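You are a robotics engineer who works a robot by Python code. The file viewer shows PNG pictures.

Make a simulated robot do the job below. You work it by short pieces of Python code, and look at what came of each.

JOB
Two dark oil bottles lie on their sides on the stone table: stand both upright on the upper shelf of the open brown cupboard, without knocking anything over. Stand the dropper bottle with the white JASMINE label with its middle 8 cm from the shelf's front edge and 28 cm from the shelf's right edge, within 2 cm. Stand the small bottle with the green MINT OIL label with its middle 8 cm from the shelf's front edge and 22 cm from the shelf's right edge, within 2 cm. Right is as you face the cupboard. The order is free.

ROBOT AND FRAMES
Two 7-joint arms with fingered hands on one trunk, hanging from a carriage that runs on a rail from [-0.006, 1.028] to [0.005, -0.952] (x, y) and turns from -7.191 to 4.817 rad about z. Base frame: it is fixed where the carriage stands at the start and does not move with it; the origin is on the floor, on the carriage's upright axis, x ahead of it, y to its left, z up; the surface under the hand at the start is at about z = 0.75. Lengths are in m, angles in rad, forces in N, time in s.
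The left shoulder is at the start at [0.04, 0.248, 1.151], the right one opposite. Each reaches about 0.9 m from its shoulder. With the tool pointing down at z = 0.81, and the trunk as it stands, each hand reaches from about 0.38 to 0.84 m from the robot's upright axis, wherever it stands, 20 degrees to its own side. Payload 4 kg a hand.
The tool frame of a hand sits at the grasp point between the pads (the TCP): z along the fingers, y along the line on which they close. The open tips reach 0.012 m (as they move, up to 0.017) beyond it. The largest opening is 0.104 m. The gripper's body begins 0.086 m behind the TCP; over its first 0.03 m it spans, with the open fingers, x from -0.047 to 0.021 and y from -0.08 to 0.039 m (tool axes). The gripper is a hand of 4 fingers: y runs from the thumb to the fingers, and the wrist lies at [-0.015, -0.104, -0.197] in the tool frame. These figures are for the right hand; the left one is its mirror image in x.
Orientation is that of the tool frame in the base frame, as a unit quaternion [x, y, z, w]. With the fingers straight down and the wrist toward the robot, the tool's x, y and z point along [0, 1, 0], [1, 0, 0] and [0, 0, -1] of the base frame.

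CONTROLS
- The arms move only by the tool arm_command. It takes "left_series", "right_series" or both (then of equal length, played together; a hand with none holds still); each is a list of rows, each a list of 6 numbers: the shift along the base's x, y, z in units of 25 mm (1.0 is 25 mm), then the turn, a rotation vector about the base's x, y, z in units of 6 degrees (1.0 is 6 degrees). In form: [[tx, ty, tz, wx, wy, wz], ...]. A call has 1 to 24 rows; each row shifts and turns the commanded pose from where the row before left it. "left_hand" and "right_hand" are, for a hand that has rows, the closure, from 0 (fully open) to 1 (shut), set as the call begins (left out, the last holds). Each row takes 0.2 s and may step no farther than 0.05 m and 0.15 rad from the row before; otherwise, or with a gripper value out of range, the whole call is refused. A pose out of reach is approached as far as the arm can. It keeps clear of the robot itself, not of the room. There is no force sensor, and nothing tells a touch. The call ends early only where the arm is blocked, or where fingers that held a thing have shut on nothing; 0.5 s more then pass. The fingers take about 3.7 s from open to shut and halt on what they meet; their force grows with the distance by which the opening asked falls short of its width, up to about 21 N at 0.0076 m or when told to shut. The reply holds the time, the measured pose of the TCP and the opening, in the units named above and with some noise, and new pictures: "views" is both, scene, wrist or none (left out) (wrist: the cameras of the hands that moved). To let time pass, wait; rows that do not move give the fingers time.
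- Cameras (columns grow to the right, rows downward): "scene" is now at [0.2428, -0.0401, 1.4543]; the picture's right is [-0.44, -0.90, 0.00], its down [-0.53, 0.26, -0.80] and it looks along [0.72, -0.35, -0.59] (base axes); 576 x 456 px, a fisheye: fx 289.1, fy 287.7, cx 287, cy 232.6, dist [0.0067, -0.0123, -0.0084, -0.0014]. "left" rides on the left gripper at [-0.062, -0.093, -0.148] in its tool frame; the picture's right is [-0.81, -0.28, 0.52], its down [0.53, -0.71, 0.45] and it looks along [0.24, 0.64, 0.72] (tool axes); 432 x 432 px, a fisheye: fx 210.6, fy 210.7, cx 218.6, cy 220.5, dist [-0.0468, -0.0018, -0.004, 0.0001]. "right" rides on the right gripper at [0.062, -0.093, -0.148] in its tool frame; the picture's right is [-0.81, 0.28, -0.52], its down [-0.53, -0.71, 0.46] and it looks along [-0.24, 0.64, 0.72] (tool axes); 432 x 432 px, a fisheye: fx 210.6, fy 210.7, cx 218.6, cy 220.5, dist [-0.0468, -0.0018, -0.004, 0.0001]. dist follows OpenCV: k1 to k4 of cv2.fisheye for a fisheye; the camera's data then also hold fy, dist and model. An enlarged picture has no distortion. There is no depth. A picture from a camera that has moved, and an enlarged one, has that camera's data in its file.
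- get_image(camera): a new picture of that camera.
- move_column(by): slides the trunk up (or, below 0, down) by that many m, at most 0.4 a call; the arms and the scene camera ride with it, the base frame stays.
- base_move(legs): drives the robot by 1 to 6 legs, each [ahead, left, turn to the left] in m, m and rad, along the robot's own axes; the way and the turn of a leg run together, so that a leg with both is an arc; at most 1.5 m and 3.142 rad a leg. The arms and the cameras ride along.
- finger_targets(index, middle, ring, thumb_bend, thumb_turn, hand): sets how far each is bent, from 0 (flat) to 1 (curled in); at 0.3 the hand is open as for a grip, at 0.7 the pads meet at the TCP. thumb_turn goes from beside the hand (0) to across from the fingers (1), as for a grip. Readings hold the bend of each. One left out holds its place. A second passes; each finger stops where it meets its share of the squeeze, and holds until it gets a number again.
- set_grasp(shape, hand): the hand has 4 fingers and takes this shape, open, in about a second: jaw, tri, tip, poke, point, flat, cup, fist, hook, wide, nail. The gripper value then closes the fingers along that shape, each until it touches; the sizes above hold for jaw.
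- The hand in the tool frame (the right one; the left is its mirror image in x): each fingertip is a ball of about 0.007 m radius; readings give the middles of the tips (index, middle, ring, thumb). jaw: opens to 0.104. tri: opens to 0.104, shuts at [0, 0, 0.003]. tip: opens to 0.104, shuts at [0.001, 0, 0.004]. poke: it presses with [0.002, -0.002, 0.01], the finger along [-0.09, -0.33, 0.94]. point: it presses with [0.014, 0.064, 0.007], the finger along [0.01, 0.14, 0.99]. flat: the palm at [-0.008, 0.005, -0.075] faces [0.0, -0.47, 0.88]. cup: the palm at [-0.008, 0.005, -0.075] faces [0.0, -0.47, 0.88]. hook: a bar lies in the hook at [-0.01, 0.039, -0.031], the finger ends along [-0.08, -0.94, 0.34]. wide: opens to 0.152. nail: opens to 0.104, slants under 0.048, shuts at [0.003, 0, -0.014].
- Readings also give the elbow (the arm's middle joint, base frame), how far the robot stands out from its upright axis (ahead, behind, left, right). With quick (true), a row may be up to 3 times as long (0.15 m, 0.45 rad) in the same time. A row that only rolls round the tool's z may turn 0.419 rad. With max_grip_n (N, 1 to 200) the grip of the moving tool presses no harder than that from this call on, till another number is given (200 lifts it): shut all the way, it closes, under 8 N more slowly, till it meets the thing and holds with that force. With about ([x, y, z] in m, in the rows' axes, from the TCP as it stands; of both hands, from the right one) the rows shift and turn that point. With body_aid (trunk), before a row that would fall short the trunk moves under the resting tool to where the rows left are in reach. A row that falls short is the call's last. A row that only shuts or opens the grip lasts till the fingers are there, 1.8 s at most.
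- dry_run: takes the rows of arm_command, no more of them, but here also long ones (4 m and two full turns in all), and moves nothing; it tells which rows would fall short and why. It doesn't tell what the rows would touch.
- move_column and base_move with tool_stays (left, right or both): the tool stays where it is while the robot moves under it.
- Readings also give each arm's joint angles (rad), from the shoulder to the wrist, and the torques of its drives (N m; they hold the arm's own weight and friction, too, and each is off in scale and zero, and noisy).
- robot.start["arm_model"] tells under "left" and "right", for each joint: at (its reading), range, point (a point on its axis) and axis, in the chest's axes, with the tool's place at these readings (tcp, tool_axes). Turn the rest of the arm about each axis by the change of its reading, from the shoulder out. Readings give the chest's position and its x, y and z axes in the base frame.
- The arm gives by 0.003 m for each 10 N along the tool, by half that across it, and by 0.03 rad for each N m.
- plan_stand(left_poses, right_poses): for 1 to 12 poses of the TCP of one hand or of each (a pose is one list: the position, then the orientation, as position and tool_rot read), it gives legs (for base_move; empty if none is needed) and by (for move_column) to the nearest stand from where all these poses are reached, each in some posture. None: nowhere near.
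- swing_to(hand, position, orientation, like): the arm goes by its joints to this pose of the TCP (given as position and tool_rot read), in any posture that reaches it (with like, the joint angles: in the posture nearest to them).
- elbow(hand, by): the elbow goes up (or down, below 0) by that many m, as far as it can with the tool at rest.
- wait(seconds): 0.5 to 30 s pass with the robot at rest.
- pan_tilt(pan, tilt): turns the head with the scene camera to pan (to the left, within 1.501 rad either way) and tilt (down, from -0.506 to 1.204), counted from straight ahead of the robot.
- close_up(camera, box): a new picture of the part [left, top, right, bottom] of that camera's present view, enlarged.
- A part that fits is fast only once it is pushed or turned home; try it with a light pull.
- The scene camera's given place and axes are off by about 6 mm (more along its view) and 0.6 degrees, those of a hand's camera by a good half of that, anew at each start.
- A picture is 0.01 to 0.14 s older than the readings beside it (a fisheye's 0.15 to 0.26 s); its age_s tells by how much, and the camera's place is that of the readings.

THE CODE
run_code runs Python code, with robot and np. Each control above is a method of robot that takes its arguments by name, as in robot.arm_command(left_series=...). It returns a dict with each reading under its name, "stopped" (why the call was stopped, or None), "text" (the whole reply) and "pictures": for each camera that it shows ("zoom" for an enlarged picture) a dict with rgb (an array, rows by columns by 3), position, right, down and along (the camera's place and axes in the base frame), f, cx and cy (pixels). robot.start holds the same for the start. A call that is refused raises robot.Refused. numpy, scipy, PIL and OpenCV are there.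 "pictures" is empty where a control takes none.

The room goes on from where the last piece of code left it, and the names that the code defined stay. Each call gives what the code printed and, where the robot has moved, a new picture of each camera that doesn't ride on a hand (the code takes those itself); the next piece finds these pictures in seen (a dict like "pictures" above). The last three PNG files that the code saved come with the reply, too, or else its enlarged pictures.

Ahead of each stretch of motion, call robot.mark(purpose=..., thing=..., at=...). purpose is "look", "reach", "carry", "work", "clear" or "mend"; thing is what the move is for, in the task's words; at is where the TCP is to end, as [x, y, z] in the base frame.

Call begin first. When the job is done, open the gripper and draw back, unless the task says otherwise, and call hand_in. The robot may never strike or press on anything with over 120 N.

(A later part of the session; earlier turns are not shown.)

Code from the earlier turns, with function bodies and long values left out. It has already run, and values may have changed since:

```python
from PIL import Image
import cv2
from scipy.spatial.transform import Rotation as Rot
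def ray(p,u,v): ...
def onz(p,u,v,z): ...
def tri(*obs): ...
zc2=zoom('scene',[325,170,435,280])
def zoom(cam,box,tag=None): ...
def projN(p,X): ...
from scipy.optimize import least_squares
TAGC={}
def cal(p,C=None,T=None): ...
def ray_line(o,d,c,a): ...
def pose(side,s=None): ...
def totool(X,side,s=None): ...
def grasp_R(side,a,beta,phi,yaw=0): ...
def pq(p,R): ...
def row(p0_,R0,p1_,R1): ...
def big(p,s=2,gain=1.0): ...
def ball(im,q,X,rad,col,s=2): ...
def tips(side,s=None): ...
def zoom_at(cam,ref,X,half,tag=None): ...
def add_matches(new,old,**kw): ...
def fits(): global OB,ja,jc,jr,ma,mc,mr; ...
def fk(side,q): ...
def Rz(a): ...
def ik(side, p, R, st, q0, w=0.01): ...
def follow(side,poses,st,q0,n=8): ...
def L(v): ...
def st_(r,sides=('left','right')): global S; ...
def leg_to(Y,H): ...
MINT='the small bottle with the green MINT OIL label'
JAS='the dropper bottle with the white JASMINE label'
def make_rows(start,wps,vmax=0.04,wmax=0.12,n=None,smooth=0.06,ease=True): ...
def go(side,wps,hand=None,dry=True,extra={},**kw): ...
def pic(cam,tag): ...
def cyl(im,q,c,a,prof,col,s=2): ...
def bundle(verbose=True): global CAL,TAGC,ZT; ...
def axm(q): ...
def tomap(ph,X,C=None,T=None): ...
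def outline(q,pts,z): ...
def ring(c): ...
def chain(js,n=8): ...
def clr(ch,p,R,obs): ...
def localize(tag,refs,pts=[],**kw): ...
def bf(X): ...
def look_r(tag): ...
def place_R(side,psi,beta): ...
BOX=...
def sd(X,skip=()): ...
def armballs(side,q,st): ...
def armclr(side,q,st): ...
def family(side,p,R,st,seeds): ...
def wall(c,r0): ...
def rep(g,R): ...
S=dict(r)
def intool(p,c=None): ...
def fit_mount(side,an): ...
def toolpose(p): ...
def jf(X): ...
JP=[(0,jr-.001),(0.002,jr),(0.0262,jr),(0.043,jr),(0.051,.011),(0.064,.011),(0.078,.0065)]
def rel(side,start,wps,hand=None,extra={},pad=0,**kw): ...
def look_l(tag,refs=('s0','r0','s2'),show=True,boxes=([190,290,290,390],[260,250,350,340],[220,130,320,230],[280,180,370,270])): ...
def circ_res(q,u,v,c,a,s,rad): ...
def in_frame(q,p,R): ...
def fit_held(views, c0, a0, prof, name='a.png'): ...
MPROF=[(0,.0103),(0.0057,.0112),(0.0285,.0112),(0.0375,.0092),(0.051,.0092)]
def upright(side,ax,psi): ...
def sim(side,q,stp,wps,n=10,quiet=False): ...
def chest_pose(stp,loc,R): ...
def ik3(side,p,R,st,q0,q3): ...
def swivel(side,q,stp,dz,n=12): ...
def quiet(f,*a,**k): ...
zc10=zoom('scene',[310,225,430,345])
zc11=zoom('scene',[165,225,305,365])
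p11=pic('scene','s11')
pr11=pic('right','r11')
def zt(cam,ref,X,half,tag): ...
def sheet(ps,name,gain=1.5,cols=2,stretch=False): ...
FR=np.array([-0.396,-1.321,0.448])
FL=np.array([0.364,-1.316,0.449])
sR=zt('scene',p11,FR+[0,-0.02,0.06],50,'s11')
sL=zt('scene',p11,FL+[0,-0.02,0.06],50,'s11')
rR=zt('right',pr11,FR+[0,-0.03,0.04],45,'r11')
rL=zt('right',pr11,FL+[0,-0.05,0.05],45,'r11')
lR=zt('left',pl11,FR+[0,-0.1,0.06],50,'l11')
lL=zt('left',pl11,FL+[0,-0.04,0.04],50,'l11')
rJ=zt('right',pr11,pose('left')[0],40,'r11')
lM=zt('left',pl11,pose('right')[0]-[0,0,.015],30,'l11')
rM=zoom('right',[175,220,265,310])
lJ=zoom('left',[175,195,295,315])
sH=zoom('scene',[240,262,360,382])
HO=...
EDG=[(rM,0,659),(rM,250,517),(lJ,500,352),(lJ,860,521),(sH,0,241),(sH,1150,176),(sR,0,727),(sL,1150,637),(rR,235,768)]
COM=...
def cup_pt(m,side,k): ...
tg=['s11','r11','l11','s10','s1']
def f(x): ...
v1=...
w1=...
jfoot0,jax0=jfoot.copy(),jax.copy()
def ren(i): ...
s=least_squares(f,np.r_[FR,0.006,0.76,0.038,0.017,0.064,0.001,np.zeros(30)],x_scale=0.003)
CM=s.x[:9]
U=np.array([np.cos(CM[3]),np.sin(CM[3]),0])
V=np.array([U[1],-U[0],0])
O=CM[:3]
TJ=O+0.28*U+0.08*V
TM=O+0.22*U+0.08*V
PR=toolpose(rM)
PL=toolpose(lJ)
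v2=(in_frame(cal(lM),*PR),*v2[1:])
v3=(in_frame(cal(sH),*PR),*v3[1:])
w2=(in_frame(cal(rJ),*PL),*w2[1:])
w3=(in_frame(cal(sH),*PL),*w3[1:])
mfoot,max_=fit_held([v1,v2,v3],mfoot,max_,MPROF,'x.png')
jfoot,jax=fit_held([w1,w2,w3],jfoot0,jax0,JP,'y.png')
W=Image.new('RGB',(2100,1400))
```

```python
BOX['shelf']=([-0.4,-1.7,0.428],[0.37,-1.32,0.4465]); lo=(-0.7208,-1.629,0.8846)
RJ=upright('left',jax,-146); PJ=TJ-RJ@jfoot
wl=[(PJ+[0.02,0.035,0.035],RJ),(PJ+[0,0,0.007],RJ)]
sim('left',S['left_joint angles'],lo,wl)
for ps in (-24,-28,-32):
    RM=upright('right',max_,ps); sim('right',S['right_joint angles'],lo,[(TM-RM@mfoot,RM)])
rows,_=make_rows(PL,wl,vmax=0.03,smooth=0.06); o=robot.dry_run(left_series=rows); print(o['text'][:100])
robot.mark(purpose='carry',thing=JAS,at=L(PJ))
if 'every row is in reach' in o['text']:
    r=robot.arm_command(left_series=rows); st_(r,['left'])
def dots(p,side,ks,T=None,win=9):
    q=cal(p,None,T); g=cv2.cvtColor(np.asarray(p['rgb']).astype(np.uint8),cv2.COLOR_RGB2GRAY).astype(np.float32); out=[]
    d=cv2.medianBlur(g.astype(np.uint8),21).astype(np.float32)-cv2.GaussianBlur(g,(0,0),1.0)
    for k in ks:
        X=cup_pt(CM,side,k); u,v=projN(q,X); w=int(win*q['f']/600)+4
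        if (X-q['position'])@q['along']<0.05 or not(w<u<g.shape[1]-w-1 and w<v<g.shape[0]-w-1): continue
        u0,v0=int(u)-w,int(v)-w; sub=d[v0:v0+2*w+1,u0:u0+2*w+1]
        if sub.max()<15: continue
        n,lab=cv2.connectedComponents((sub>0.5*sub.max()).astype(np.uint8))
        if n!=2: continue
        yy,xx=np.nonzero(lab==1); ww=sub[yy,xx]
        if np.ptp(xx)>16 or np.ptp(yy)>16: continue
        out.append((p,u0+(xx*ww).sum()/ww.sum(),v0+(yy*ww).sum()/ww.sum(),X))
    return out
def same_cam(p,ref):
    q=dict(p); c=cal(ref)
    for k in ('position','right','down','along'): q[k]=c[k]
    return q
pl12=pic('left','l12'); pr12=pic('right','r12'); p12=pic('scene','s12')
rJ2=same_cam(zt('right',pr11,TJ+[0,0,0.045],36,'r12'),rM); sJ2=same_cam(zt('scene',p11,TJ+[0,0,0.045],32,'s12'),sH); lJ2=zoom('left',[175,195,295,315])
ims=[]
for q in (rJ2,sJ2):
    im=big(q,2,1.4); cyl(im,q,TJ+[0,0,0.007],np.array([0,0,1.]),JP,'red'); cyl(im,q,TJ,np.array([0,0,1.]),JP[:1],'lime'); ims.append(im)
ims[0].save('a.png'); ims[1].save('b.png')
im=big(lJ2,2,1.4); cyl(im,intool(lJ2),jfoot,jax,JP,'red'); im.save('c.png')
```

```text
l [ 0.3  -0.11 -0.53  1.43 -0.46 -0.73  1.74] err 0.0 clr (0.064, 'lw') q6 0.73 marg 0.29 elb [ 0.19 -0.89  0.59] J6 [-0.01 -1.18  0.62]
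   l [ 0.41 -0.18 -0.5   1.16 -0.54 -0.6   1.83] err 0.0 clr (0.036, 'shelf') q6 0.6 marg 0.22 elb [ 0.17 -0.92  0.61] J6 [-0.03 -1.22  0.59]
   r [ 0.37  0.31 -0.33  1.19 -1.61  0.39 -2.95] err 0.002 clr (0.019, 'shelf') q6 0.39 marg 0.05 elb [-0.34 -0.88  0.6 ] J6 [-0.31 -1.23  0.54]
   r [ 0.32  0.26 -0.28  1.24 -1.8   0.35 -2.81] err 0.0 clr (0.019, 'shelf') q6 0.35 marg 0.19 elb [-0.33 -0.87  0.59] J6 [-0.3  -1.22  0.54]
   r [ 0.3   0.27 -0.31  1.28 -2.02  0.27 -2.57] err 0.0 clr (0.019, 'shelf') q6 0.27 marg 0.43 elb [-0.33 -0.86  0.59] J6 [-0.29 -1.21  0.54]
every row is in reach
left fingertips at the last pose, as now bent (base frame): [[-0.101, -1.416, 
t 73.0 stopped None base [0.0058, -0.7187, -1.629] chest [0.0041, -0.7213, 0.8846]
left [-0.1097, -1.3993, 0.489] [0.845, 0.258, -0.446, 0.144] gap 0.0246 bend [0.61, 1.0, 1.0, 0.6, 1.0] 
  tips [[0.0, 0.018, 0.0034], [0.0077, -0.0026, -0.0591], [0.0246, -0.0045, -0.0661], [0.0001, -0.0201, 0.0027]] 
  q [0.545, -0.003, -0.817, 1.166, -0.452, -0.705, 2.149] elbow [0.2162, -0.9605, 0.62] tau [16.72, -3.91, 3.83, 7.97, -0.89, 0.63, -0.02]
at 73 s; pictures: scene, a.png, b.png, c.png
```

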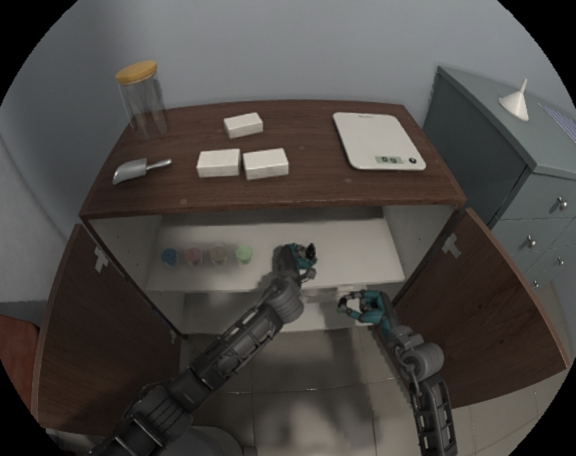

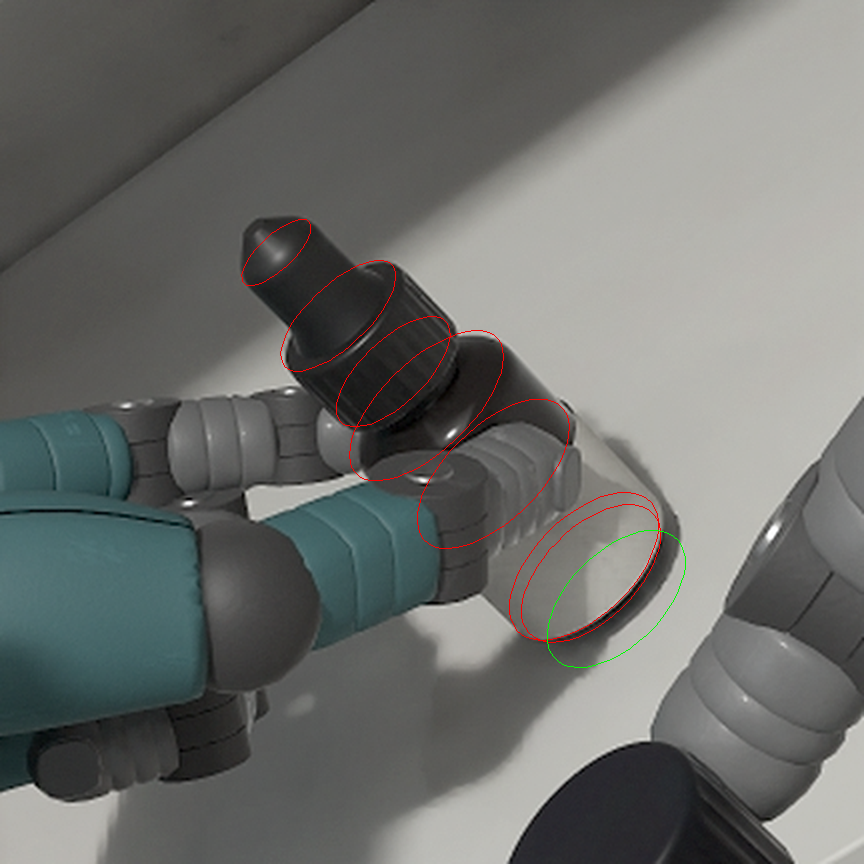

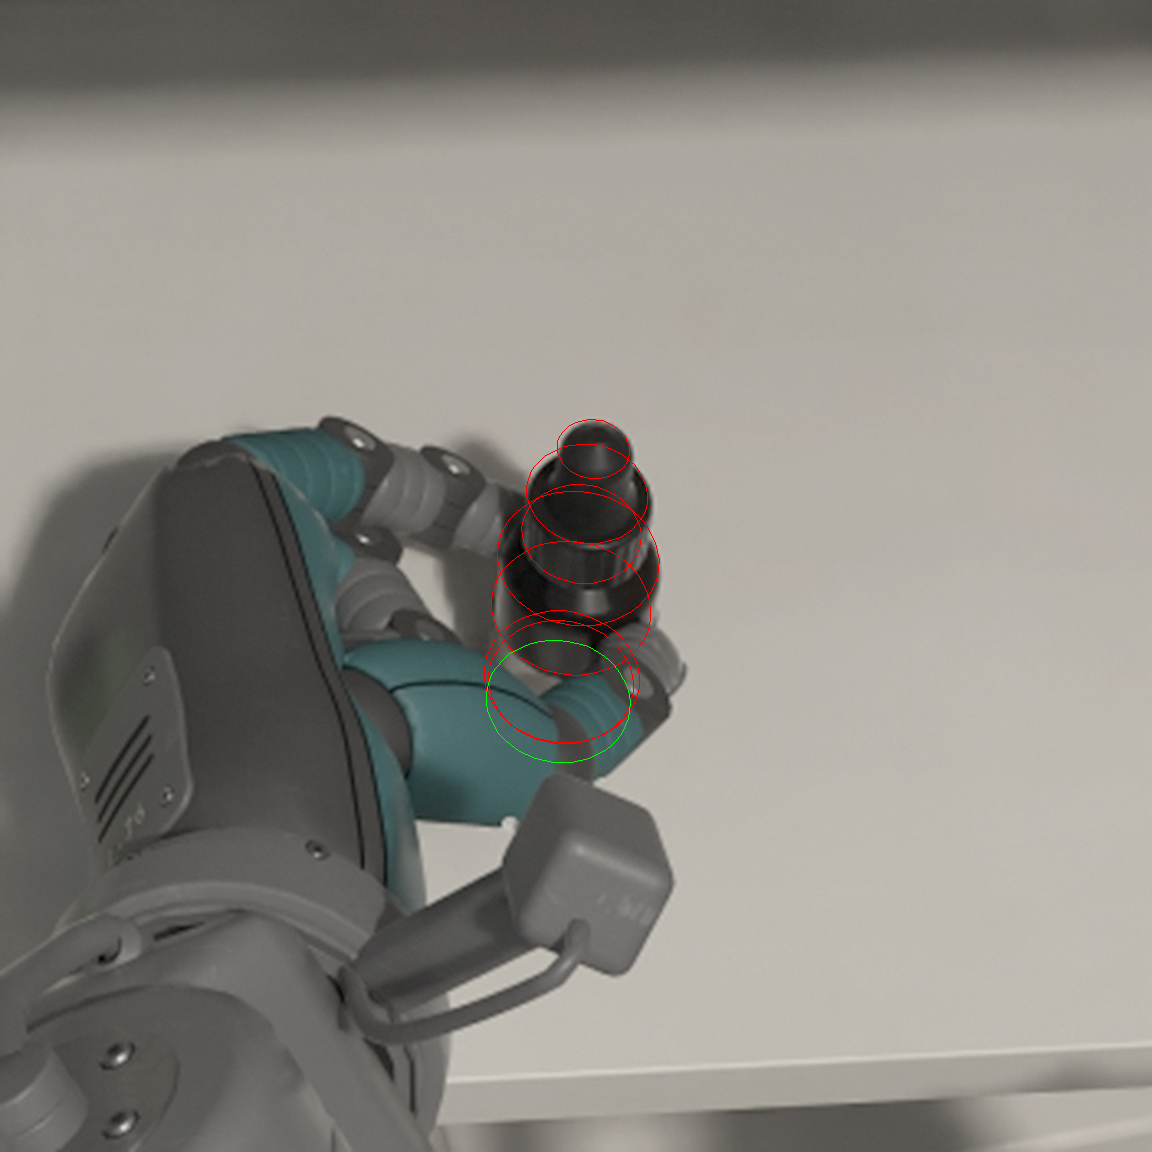

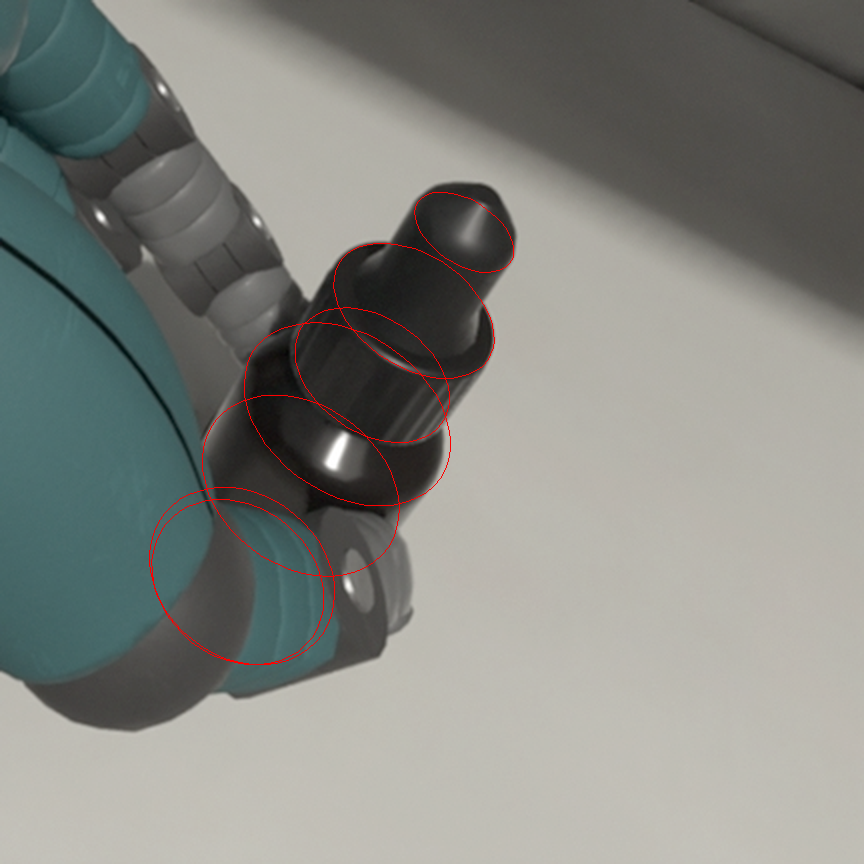

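```python
r=robot.arm_command(left_series=[[0,0,-0.004/0.025,0,0,0],[0,0,-0.0022/0.025,0,0,0],[0,0,-0.0012/0.025,0,0,0]]); st_(r,['left'])
def view_j(name):
    q=same_cam(zt('right',pr11,TJ+[0,0,0.045],36,'r12'),rM); im=big(q,2,1.4); cyl(im,q,TJ,np.array([0,0,1.]),[JP[0],JP[-2]],'red'); im.save(name); return q
rJ3=view_j('a.png')
lJ3=zoom('left',[175,195,295,315]); im=big(lJ3,2,1.4); cyl(im,intool(lJ3),jfoot,jax,JP,'red'); im.save('b.png')
```

```text
t 73.8 stopped None base [0.0058, -0.7187, -1.629] chest [0.0041, -0.7216, 0.8847]
left [-0.1102, -1.3997, 0.4839] [0.845, 0.257, -0.446, 0.144] gap 0.0246 bend [0.61, 1.0, 1.0, 0.6, 1.0] 
  tips [[0.0, 0.018, 0.0034], [0.0077, -0.0026, -0.0591], [0.0246, -0.0045, -0.0661], [0.0001, -0.0201, 0.0027]] 
  q [0.543, -0.01, -0.815, 1.145, -0.469, -0.689, 2.161] elbow [0.2129, -0.9578, 0.6181] tau [15.25, -3.57, 3.58, 7.27, -0.77, 0.42, -0.08]
at 74 s; pictures: scene, a.png, b.png
```

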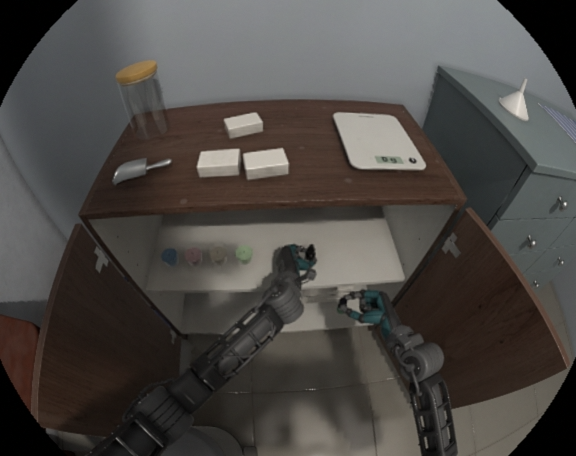

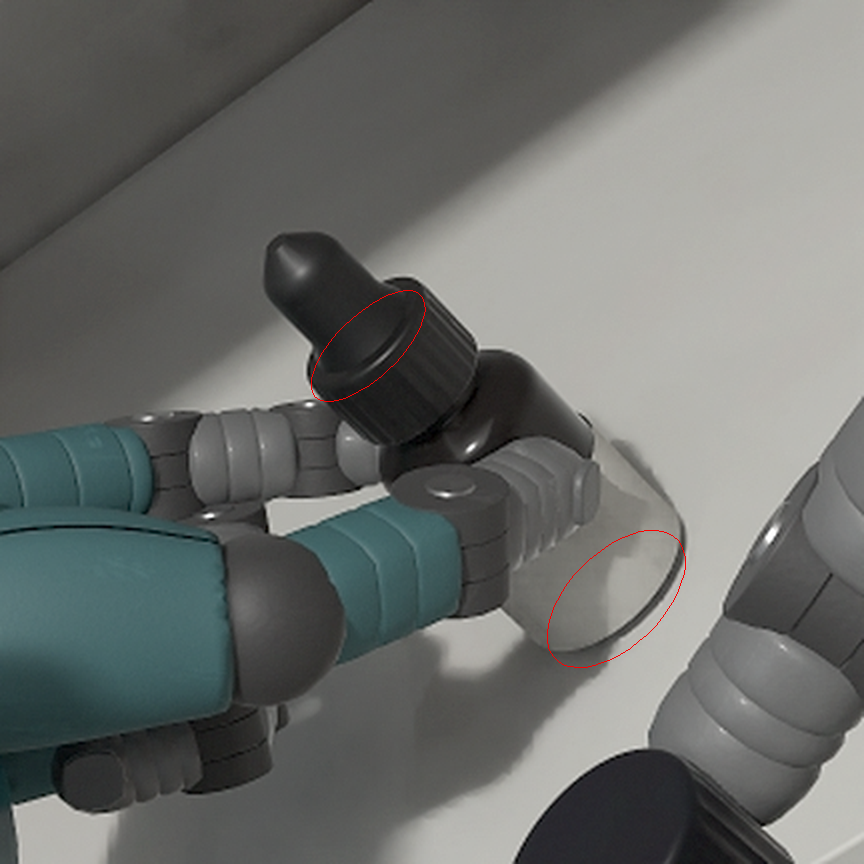

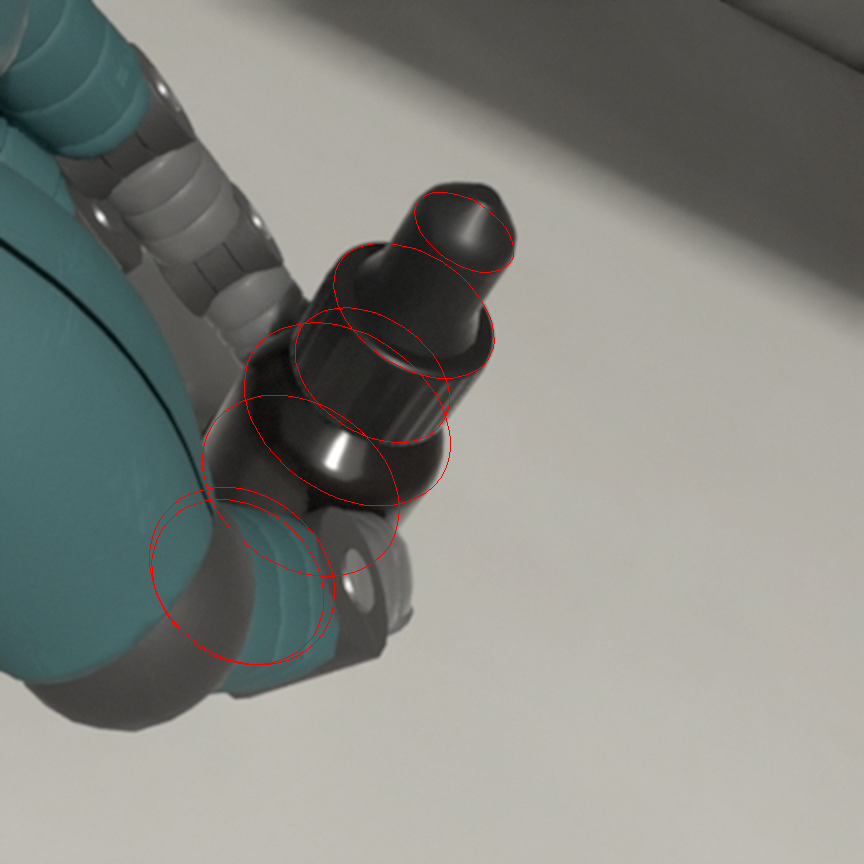

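```python
backL=np.array([0.02,-1.20,0.55])
robot.mark(purpose='clear',thing=JAS,at=L(backL))
r=robot.arm_command(left_series=[[0,0,-0.001/0.025,0,0,0],[0]*6,[0]*6,[0]*6],left_hand=0.5); st_(r,['left'])
rJ4=view_j('a.png')
lJ4=zoom('left',[175,195,295,315]); im=big(lJ4,2,1.4); cyl(im,intool(lJ4),jfoot,jax,JP,'red'); im.save('b.png')
```

```text
t 75.1 stopped None base [0.0058, -0.7187, -1.629] chest [0.0041, -0.7216, 0.8846]
left [-0.1094, -1.3991, 0.4812] [0.845, 0.258, -0.446, 0.144] gap 0.0518 bend [0.5, 0.93, 0.95, 0.5, 1.0] 
  tips [[-0.0002, 0.0331, 0.0039], [0.0086, -0.0041, -0.0476], [0.0249, -0.0071, -0.0555], [-0.0003, -0.0344, 0.0032]] 
  q [0.543, -0.012, -0.815, 1.14, -0.473, -0.686, 2.164] elbow [0.2117, -0.9597, 0.6216] tau [16.6, -3.52, 3.44, 7.99, -0.76, 0.43, -0.09]
at 75 s; pictures: scene, a.png, b.png
```

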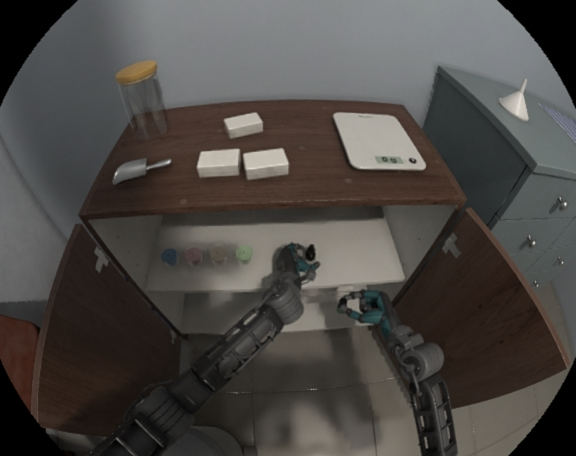

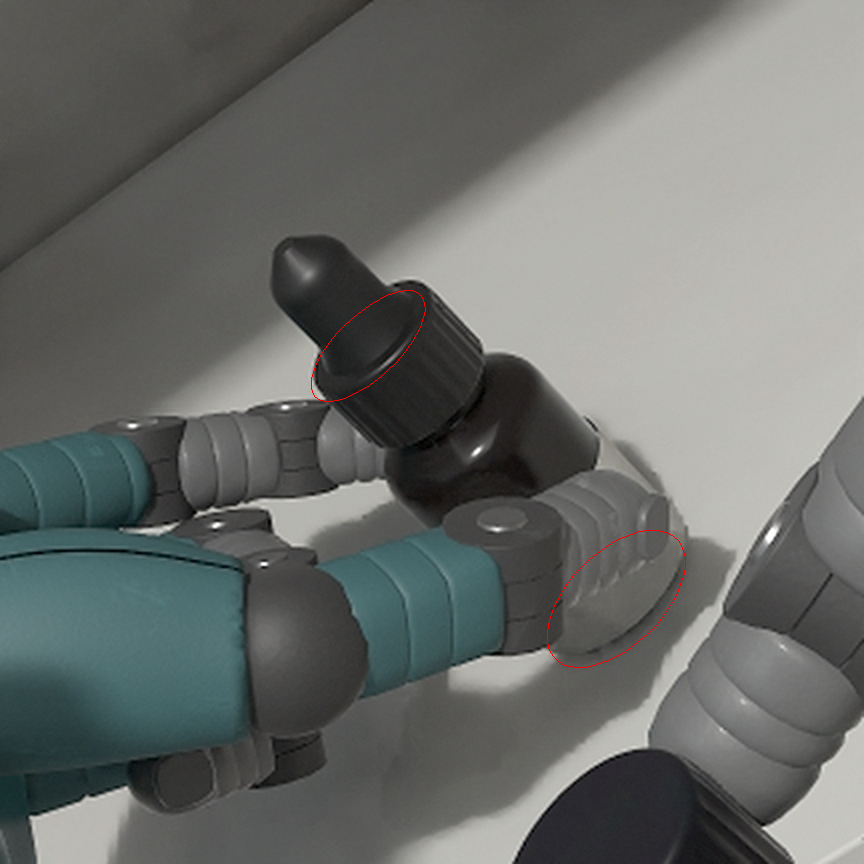

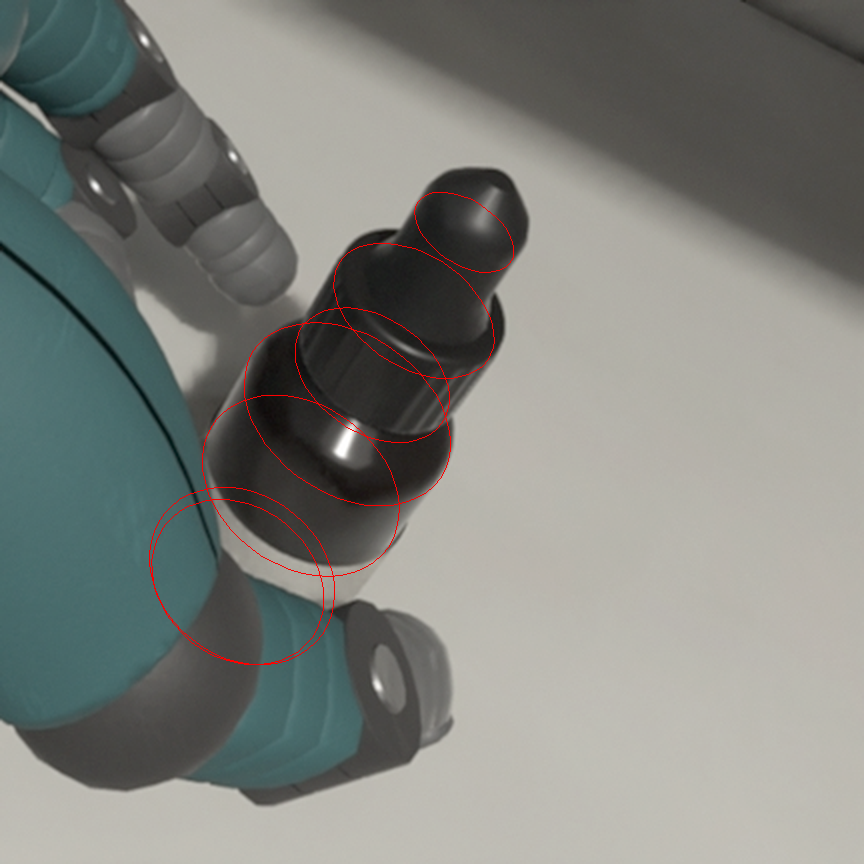

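```python
p,R=pose('left')
wl=[(p-0.045*R[:,2],R),(backL,R)]
sim('left',S['left_joint angles'],lo,wl)
r=go('left',wl,vmax=0.03,smooth=0.05)
rJ5=view_j('c.png')
ZS=0.4465+0.001
RM=upright('right',max_,-30); TM2=np.r_[TM[:2],ZS]; PM=TM2-RM@mfoot
wr=[(PM+[-0.008,0.035,0.03],RM),(PM+[0,0,0.007],RM)]
sim('right',S['right_joint angles'],lo,wr)
rows,_=make_rows(PR,wr,vmax=0.025,smooth=0.06); o=robot.dry_run(right_series=rows+[[0,0,-0.35,0,0,0]]); print(o['text'][:300])
if 'every row is in reach' in o['text'] and r is not None:
    robot.mark(purpose='carry',thing=MINT,at=L(PM))
    r=robot.arm_command(right_series=rows); st_(r,['right'])
pl13=pic('left','l13'); pr13=pic('right','r13'); big(pl13,2,1.3).save('a.png')
sM=same_cam(zt('scene',p11,TM+[0.01,0,0.03],32,'s12'),sH); im=big(sM,2,1.4); UP=np.array([0,0,1.])
cyl(im,sM,TM2+[0,0,0.007],UP,MPROF,'red'); cyl(im,sM,np.r_[TJ[:2],ZS],UP,[JP[0],JP[-2]],'lime'); im.save('b.png')
```

```text
l [ 0.47  0.1  -0.8   1.38 -0.38 -0.77  2.07] err 0.0 clr (0.031, 'shelf') q6 0.7 marg 0.4 elb [ 0.25 -0.94  0.6 ] J6 [ 0.   -1.19  0.6 ]
   l [ 0.02  0.5  -0.76  2.18 -0.43 -1.01  2.06] err 0.0 clr (-0.029, 'lw') q6 0.81 marg 0.34 elb [ 0.38 -0.81  0.59] J6 [ 0.1  -1.02  0.65]
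t 77.5 stopped None base [0.0058, -0.7187, -1.629] chest [0.004, -0.7217, 0.8845]
left [0.0202, -1.201, 0.5518] [0.845, 0.257, -0.446, 0.145] gap 0.052 bend [0.5, 0.93, 0.95, 0.5, 1.0] 
  tips [[-0.0002, 0.0331, 0.0039], [0.0084, -0.0039, -0.0469], [0.0249, -0.0071, -0.0555], [-0.0003, -0.0344, 0.0032]] 
  q [0.042, 0.518, -0.785, 2.182, -0.426, -1.023, 2.094] elbow [0.3872, -0.8152, 0.5915] tau [8.08, 2.16, 3.83, 7.62, -0.88, 0.57, -0.07]
rows 10 err [ 0.0002 -0.001   0.0018] [-0.1479 -0.0461 -0.0457]
   r [ 0.18  0.29 -0.21  1.5  -2.14  0.4  -2.47] err 0.0 clr (0.05, 'shelf') q6 0.4 marg 0.47 elb [-0.34 -0.83  0.58] J6 [-0.3  -1.18  0.57]
   r [ 0.31  0.27 -0.29  1.29 -1.95  0.32 -2.64] err 0.0 clr (0.027, 'shelf') q6 0.32 marg 0.36 elb [-0.33 -0.86  0.59] J6 [-0.3  -1.21  0.55]
every row is in reach
right fingertips at the last pose, as now bent (base frame): [[-0.183, -1.411, 0.489], [-0.228, -1.368, 0.501], [-0.237, -1.36, 0.487], [-0.17, -1.386, 0.49]]
t 79.9 stopped None base [0.0058, -0.7187, -1.629] chest [0.0041, -0.7216, 0.8848]
right [-0.1824, -1.3976, 0.4991] [0.783, -0.211, 0.567, 0.142] gap 0.0138 bend [0.65, 0.99, 1.0, 0.65, 1.0] 
  tips [[0.001, 0.0133, 0.0041], [-0.0096, -0.0031, -0.0568], [-0.0247, -0.0047, -0.0639], [0.0007, -0.0152, 0.0028]] 
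  q [0.311, 0.286, -0.302, 1.29, -1.955, 0.325, -2.627] elbow [-0.3374, -0.8662, 0.5953] tau [15.67, 1.78, 2.99, 8.04, 0.25, -0.67, -0.04]
at 80 s; pictures: scene, c.png, a.png, b.png
```

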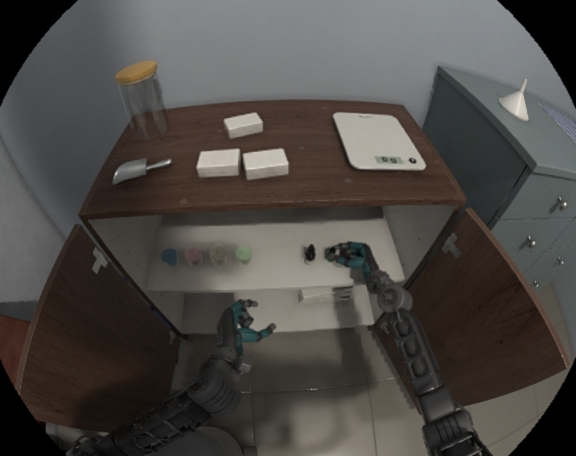

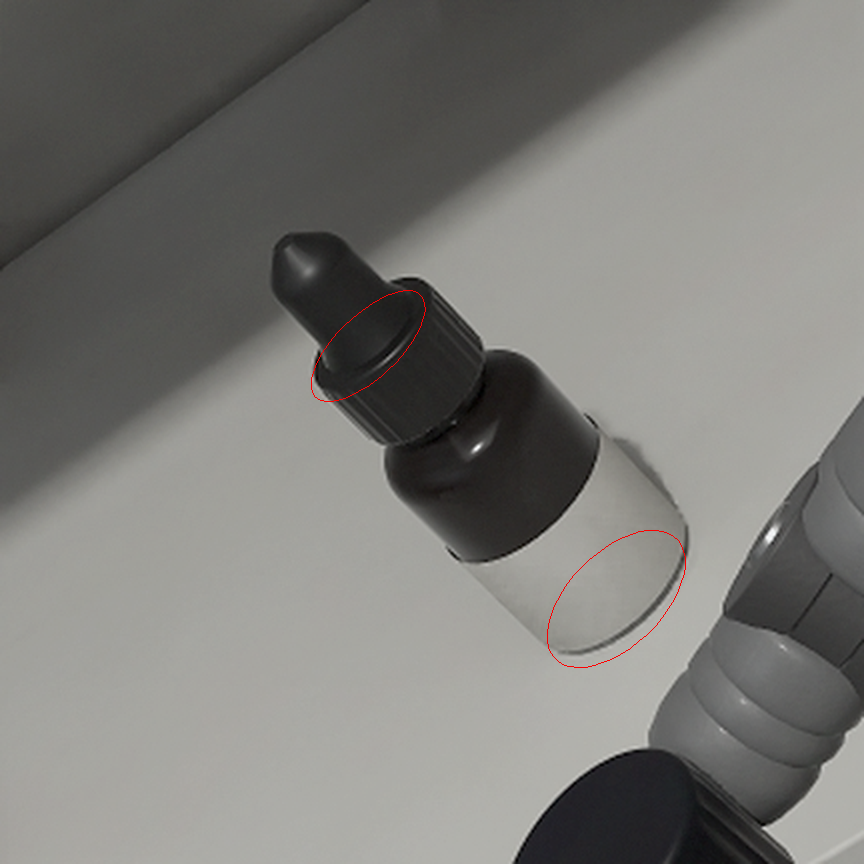

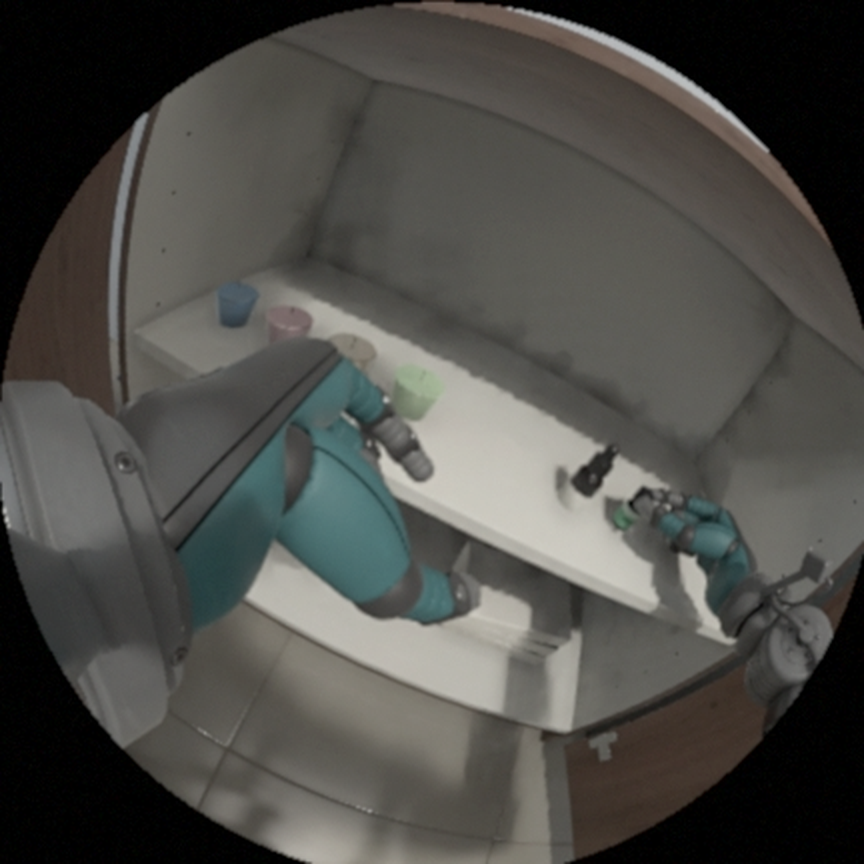

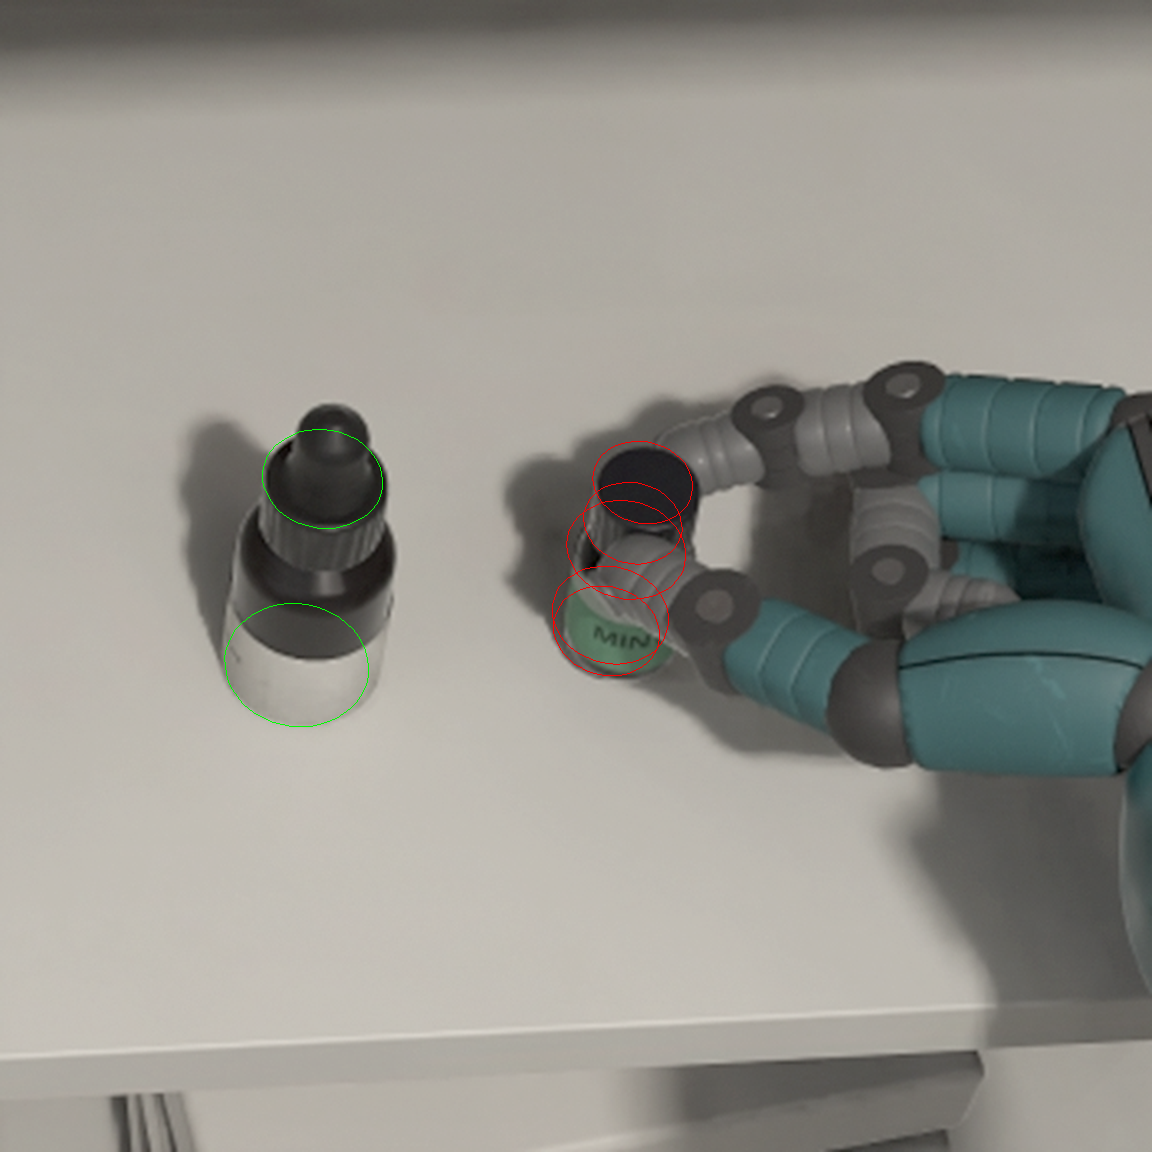

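```python
p13=same_cam(pic('scene','s13'),sH); p11c=same_cam(p11,sH)
W=Image.new('RGB',(1600,1024))
for i,q in enumerate((p11,p13)):
    W.paste(big(q,4,1.6).crop((0,800,800,1824)),(800*i,0))
W.save('a.png')
zD=same_cam(zoom('scene',[10,330,136,456]),sH); big(zD,2,1.7).save('b.png')
print(S['left_joint torques'],S['left_elbow'],S['left_joint angles'])
B,_,_=armballs('left',S['left_joint angles'],lo); print(B[10:25])
```

```text
[7.87, 3.04, 3.92, 7.85, -0.84, 0.54, -0.07] [0.3892, -0.8177, 0.5926] [0.042, 0.52, -0.785, 2.182, -0.426, -1.023, 2.094]
[[ 0.3712 -0.8102  0.6348  0.055 ]
 [ 0.3758 -0.812   0.6244  0.0588]
 [ 0.3804 -0.8138  0.6141  0.0625]
 [ 0.385  -0.8156  0.6038  0.0663]
 [ 0.3896 -0.8174  0.5934  0.07  ]
 [ 0.3896 -0.8174  0.5934  0.07  ]
 [ 0.3668 -0.8356  0.5931  0.065 ]
 [ 0.344  -0.8537  0.5928  0.06  ]
 [ 0.3212 -0.8718  0.5925  0.055 ]
 [ 0.2984 -0.89    0.5922  0.05  ]
 [ 0.2984 -0.89    0.5922  0.05  ]
 [ 0.2494 -0.9212  0.6062  0.0513]
 [ 0.2004 -0.9525  0.6203  0.0525]
 [ 0.1515 -0.9837  0.6343  0.0537]
 [ 0.1025 -1.015   0.6483  0.055 ]]
at 80 s; pictures: a.png, b.png
```

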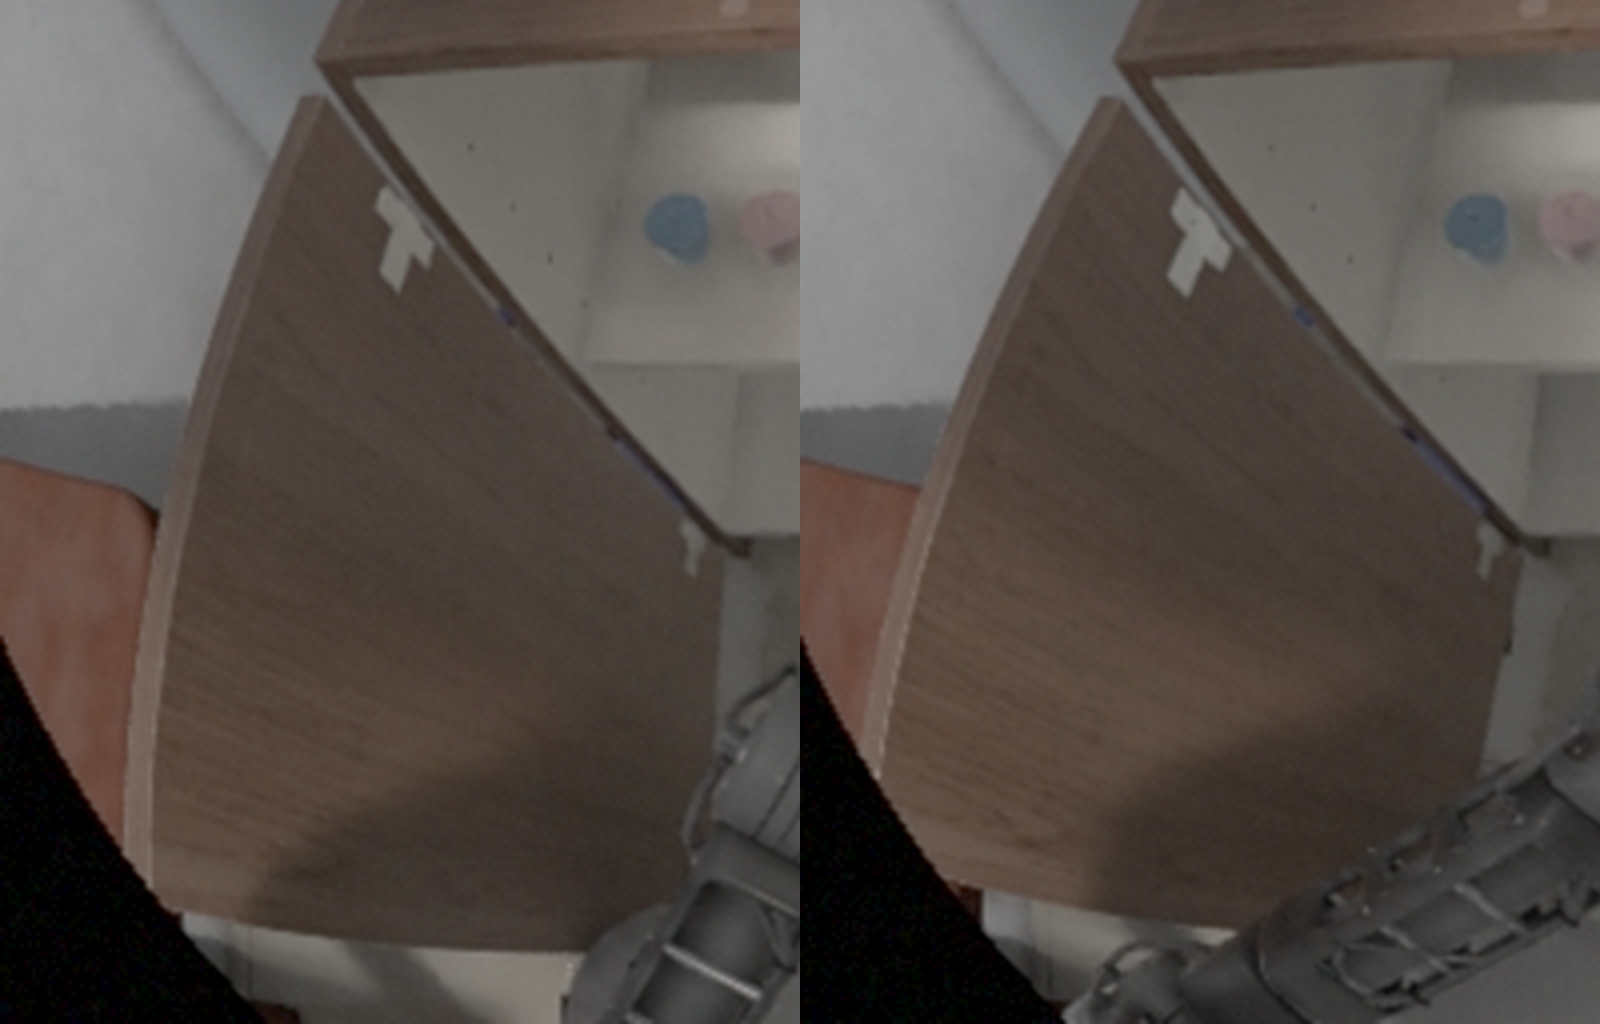

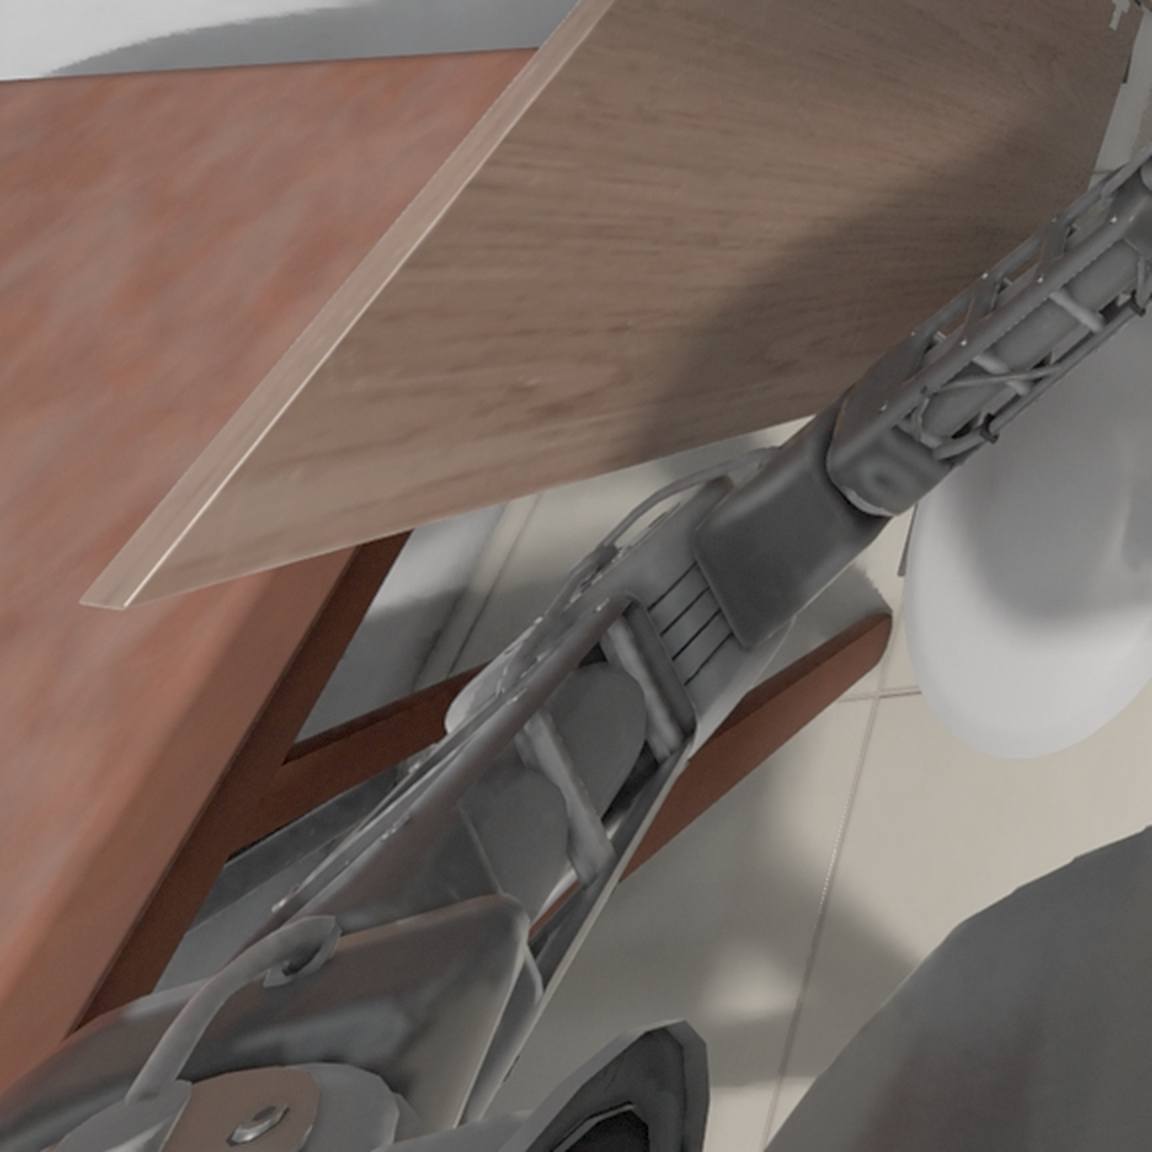

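```python
zd_=0.795
f4=lambda u,v:onz(p11c,(u-1.5)/4,(v+800-1.5)/4,zd_)
print('before',f4(326,99),f4(170,620),f4(153,880))
print('after',f4(324,101),f4(116,570),f4(80,770))
A=onz(zD,124/2,609/2,zd_); Bq=onz(zD,610/2,0,zd_); print(A,Bq,onz(zD,80/2,602/2,zd_),np.degrees(np.arctan2(*(A-Bq)[:2])),np.degrees(np.arctan2(*(f4(153,880)-f4(326,99))[:2])))
def loc_cup(cam,ref,tag):
    ob=[]
    for side,c in (('R',FR+[0,-0.04,0.12]),('L',FL+[0,-0.04,0.1]),('R',FR+[0,-0.04,-0.16])):
        if (c-cal(ref)['position'])@cal(ref)['along']<0.05: continue
        z=zt(cam,ref,c,42,tag); ob+=dots(z,side,(3,2,1,0,-2,-3,-4),{})
    def f(x):
        out=[x/np.array([.004]*3+[.0025]*3)]
        for p,u,v,X in ob:
            o,d=ray(cal(p,None,{tag:x}),u,v); w=X-o; out.append(np.cross(w/np.linalg.norm(w),d)/0.0004)
        return np.concatenate(out)
    s=least_squares(f,np.zeros(6),x_scale=0.003,loss='soft_l1'); TAGC[tag]=s.x; print(len(ob),[np.round(o[3][[0,2]],2) for o in ob],s.x,np.abs(s.fun).max())
loc_cup('left',pl13,'l13')
def view_m(name,dz):
    q=same_cam(zt('left',pl13,TM+[0.02,0,0.03],34,'l13'),pl13); im=big(q,2,1.4); cyl(im,q,TM2+[0,0,dz],UP,[MPROF[0],MPROF[-1]],'red'); cyl(im,q,np.r_[TJ[:2],ZS],UP,[JP[0],JP[-2]],'lime'); im.save(name); return q
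lM2=view_m('a.png',0.007)
rM2=zoom('right',[175,220,265,310]); im=big(rM2,2,1.4); cyl(im,intool(rM2),mfoot,max_,MPROF,'red'); im.save('b.png')
```

```text
before [ 0.3688 -1.2833  0.795 ] [ 0.3684 -1.0162  0.795 ] [ 0.3661 -0.9     0.795 ]
after [ 0.3696 -1.2821  0.795 ] [ 0.4123 -1.0311  0.795 ] [ 0.4219 -0.9334  0.795 ]
[ 0.4277 -0.8896  0.795 ] [ 0.4001 -1.0913  0.795 ] [ 0.4443 -0.8921  0.795 ] 7.805052121754193 -0.40933139024375836
12 [array([-0.39,  0.66]), array([-0.39,  0.59]), array([-0.39,  0.53]), array([-0.39,  0.46]), array([0.37, 0.66]), array([0.37, 0.59]), array([0.37, 0.53]), array([0.37, 0.46]), array([-0.39,  0.53]), array([-0.39,  0.34]), array([-0.39,  0.27]), array([-0.39,  0.21])] [ 0.0013  0.0013 -0.0001  0.0024  0.0009  0.0003] 42.98551572624487
at 80 s; pictures: a.png, b.png
```

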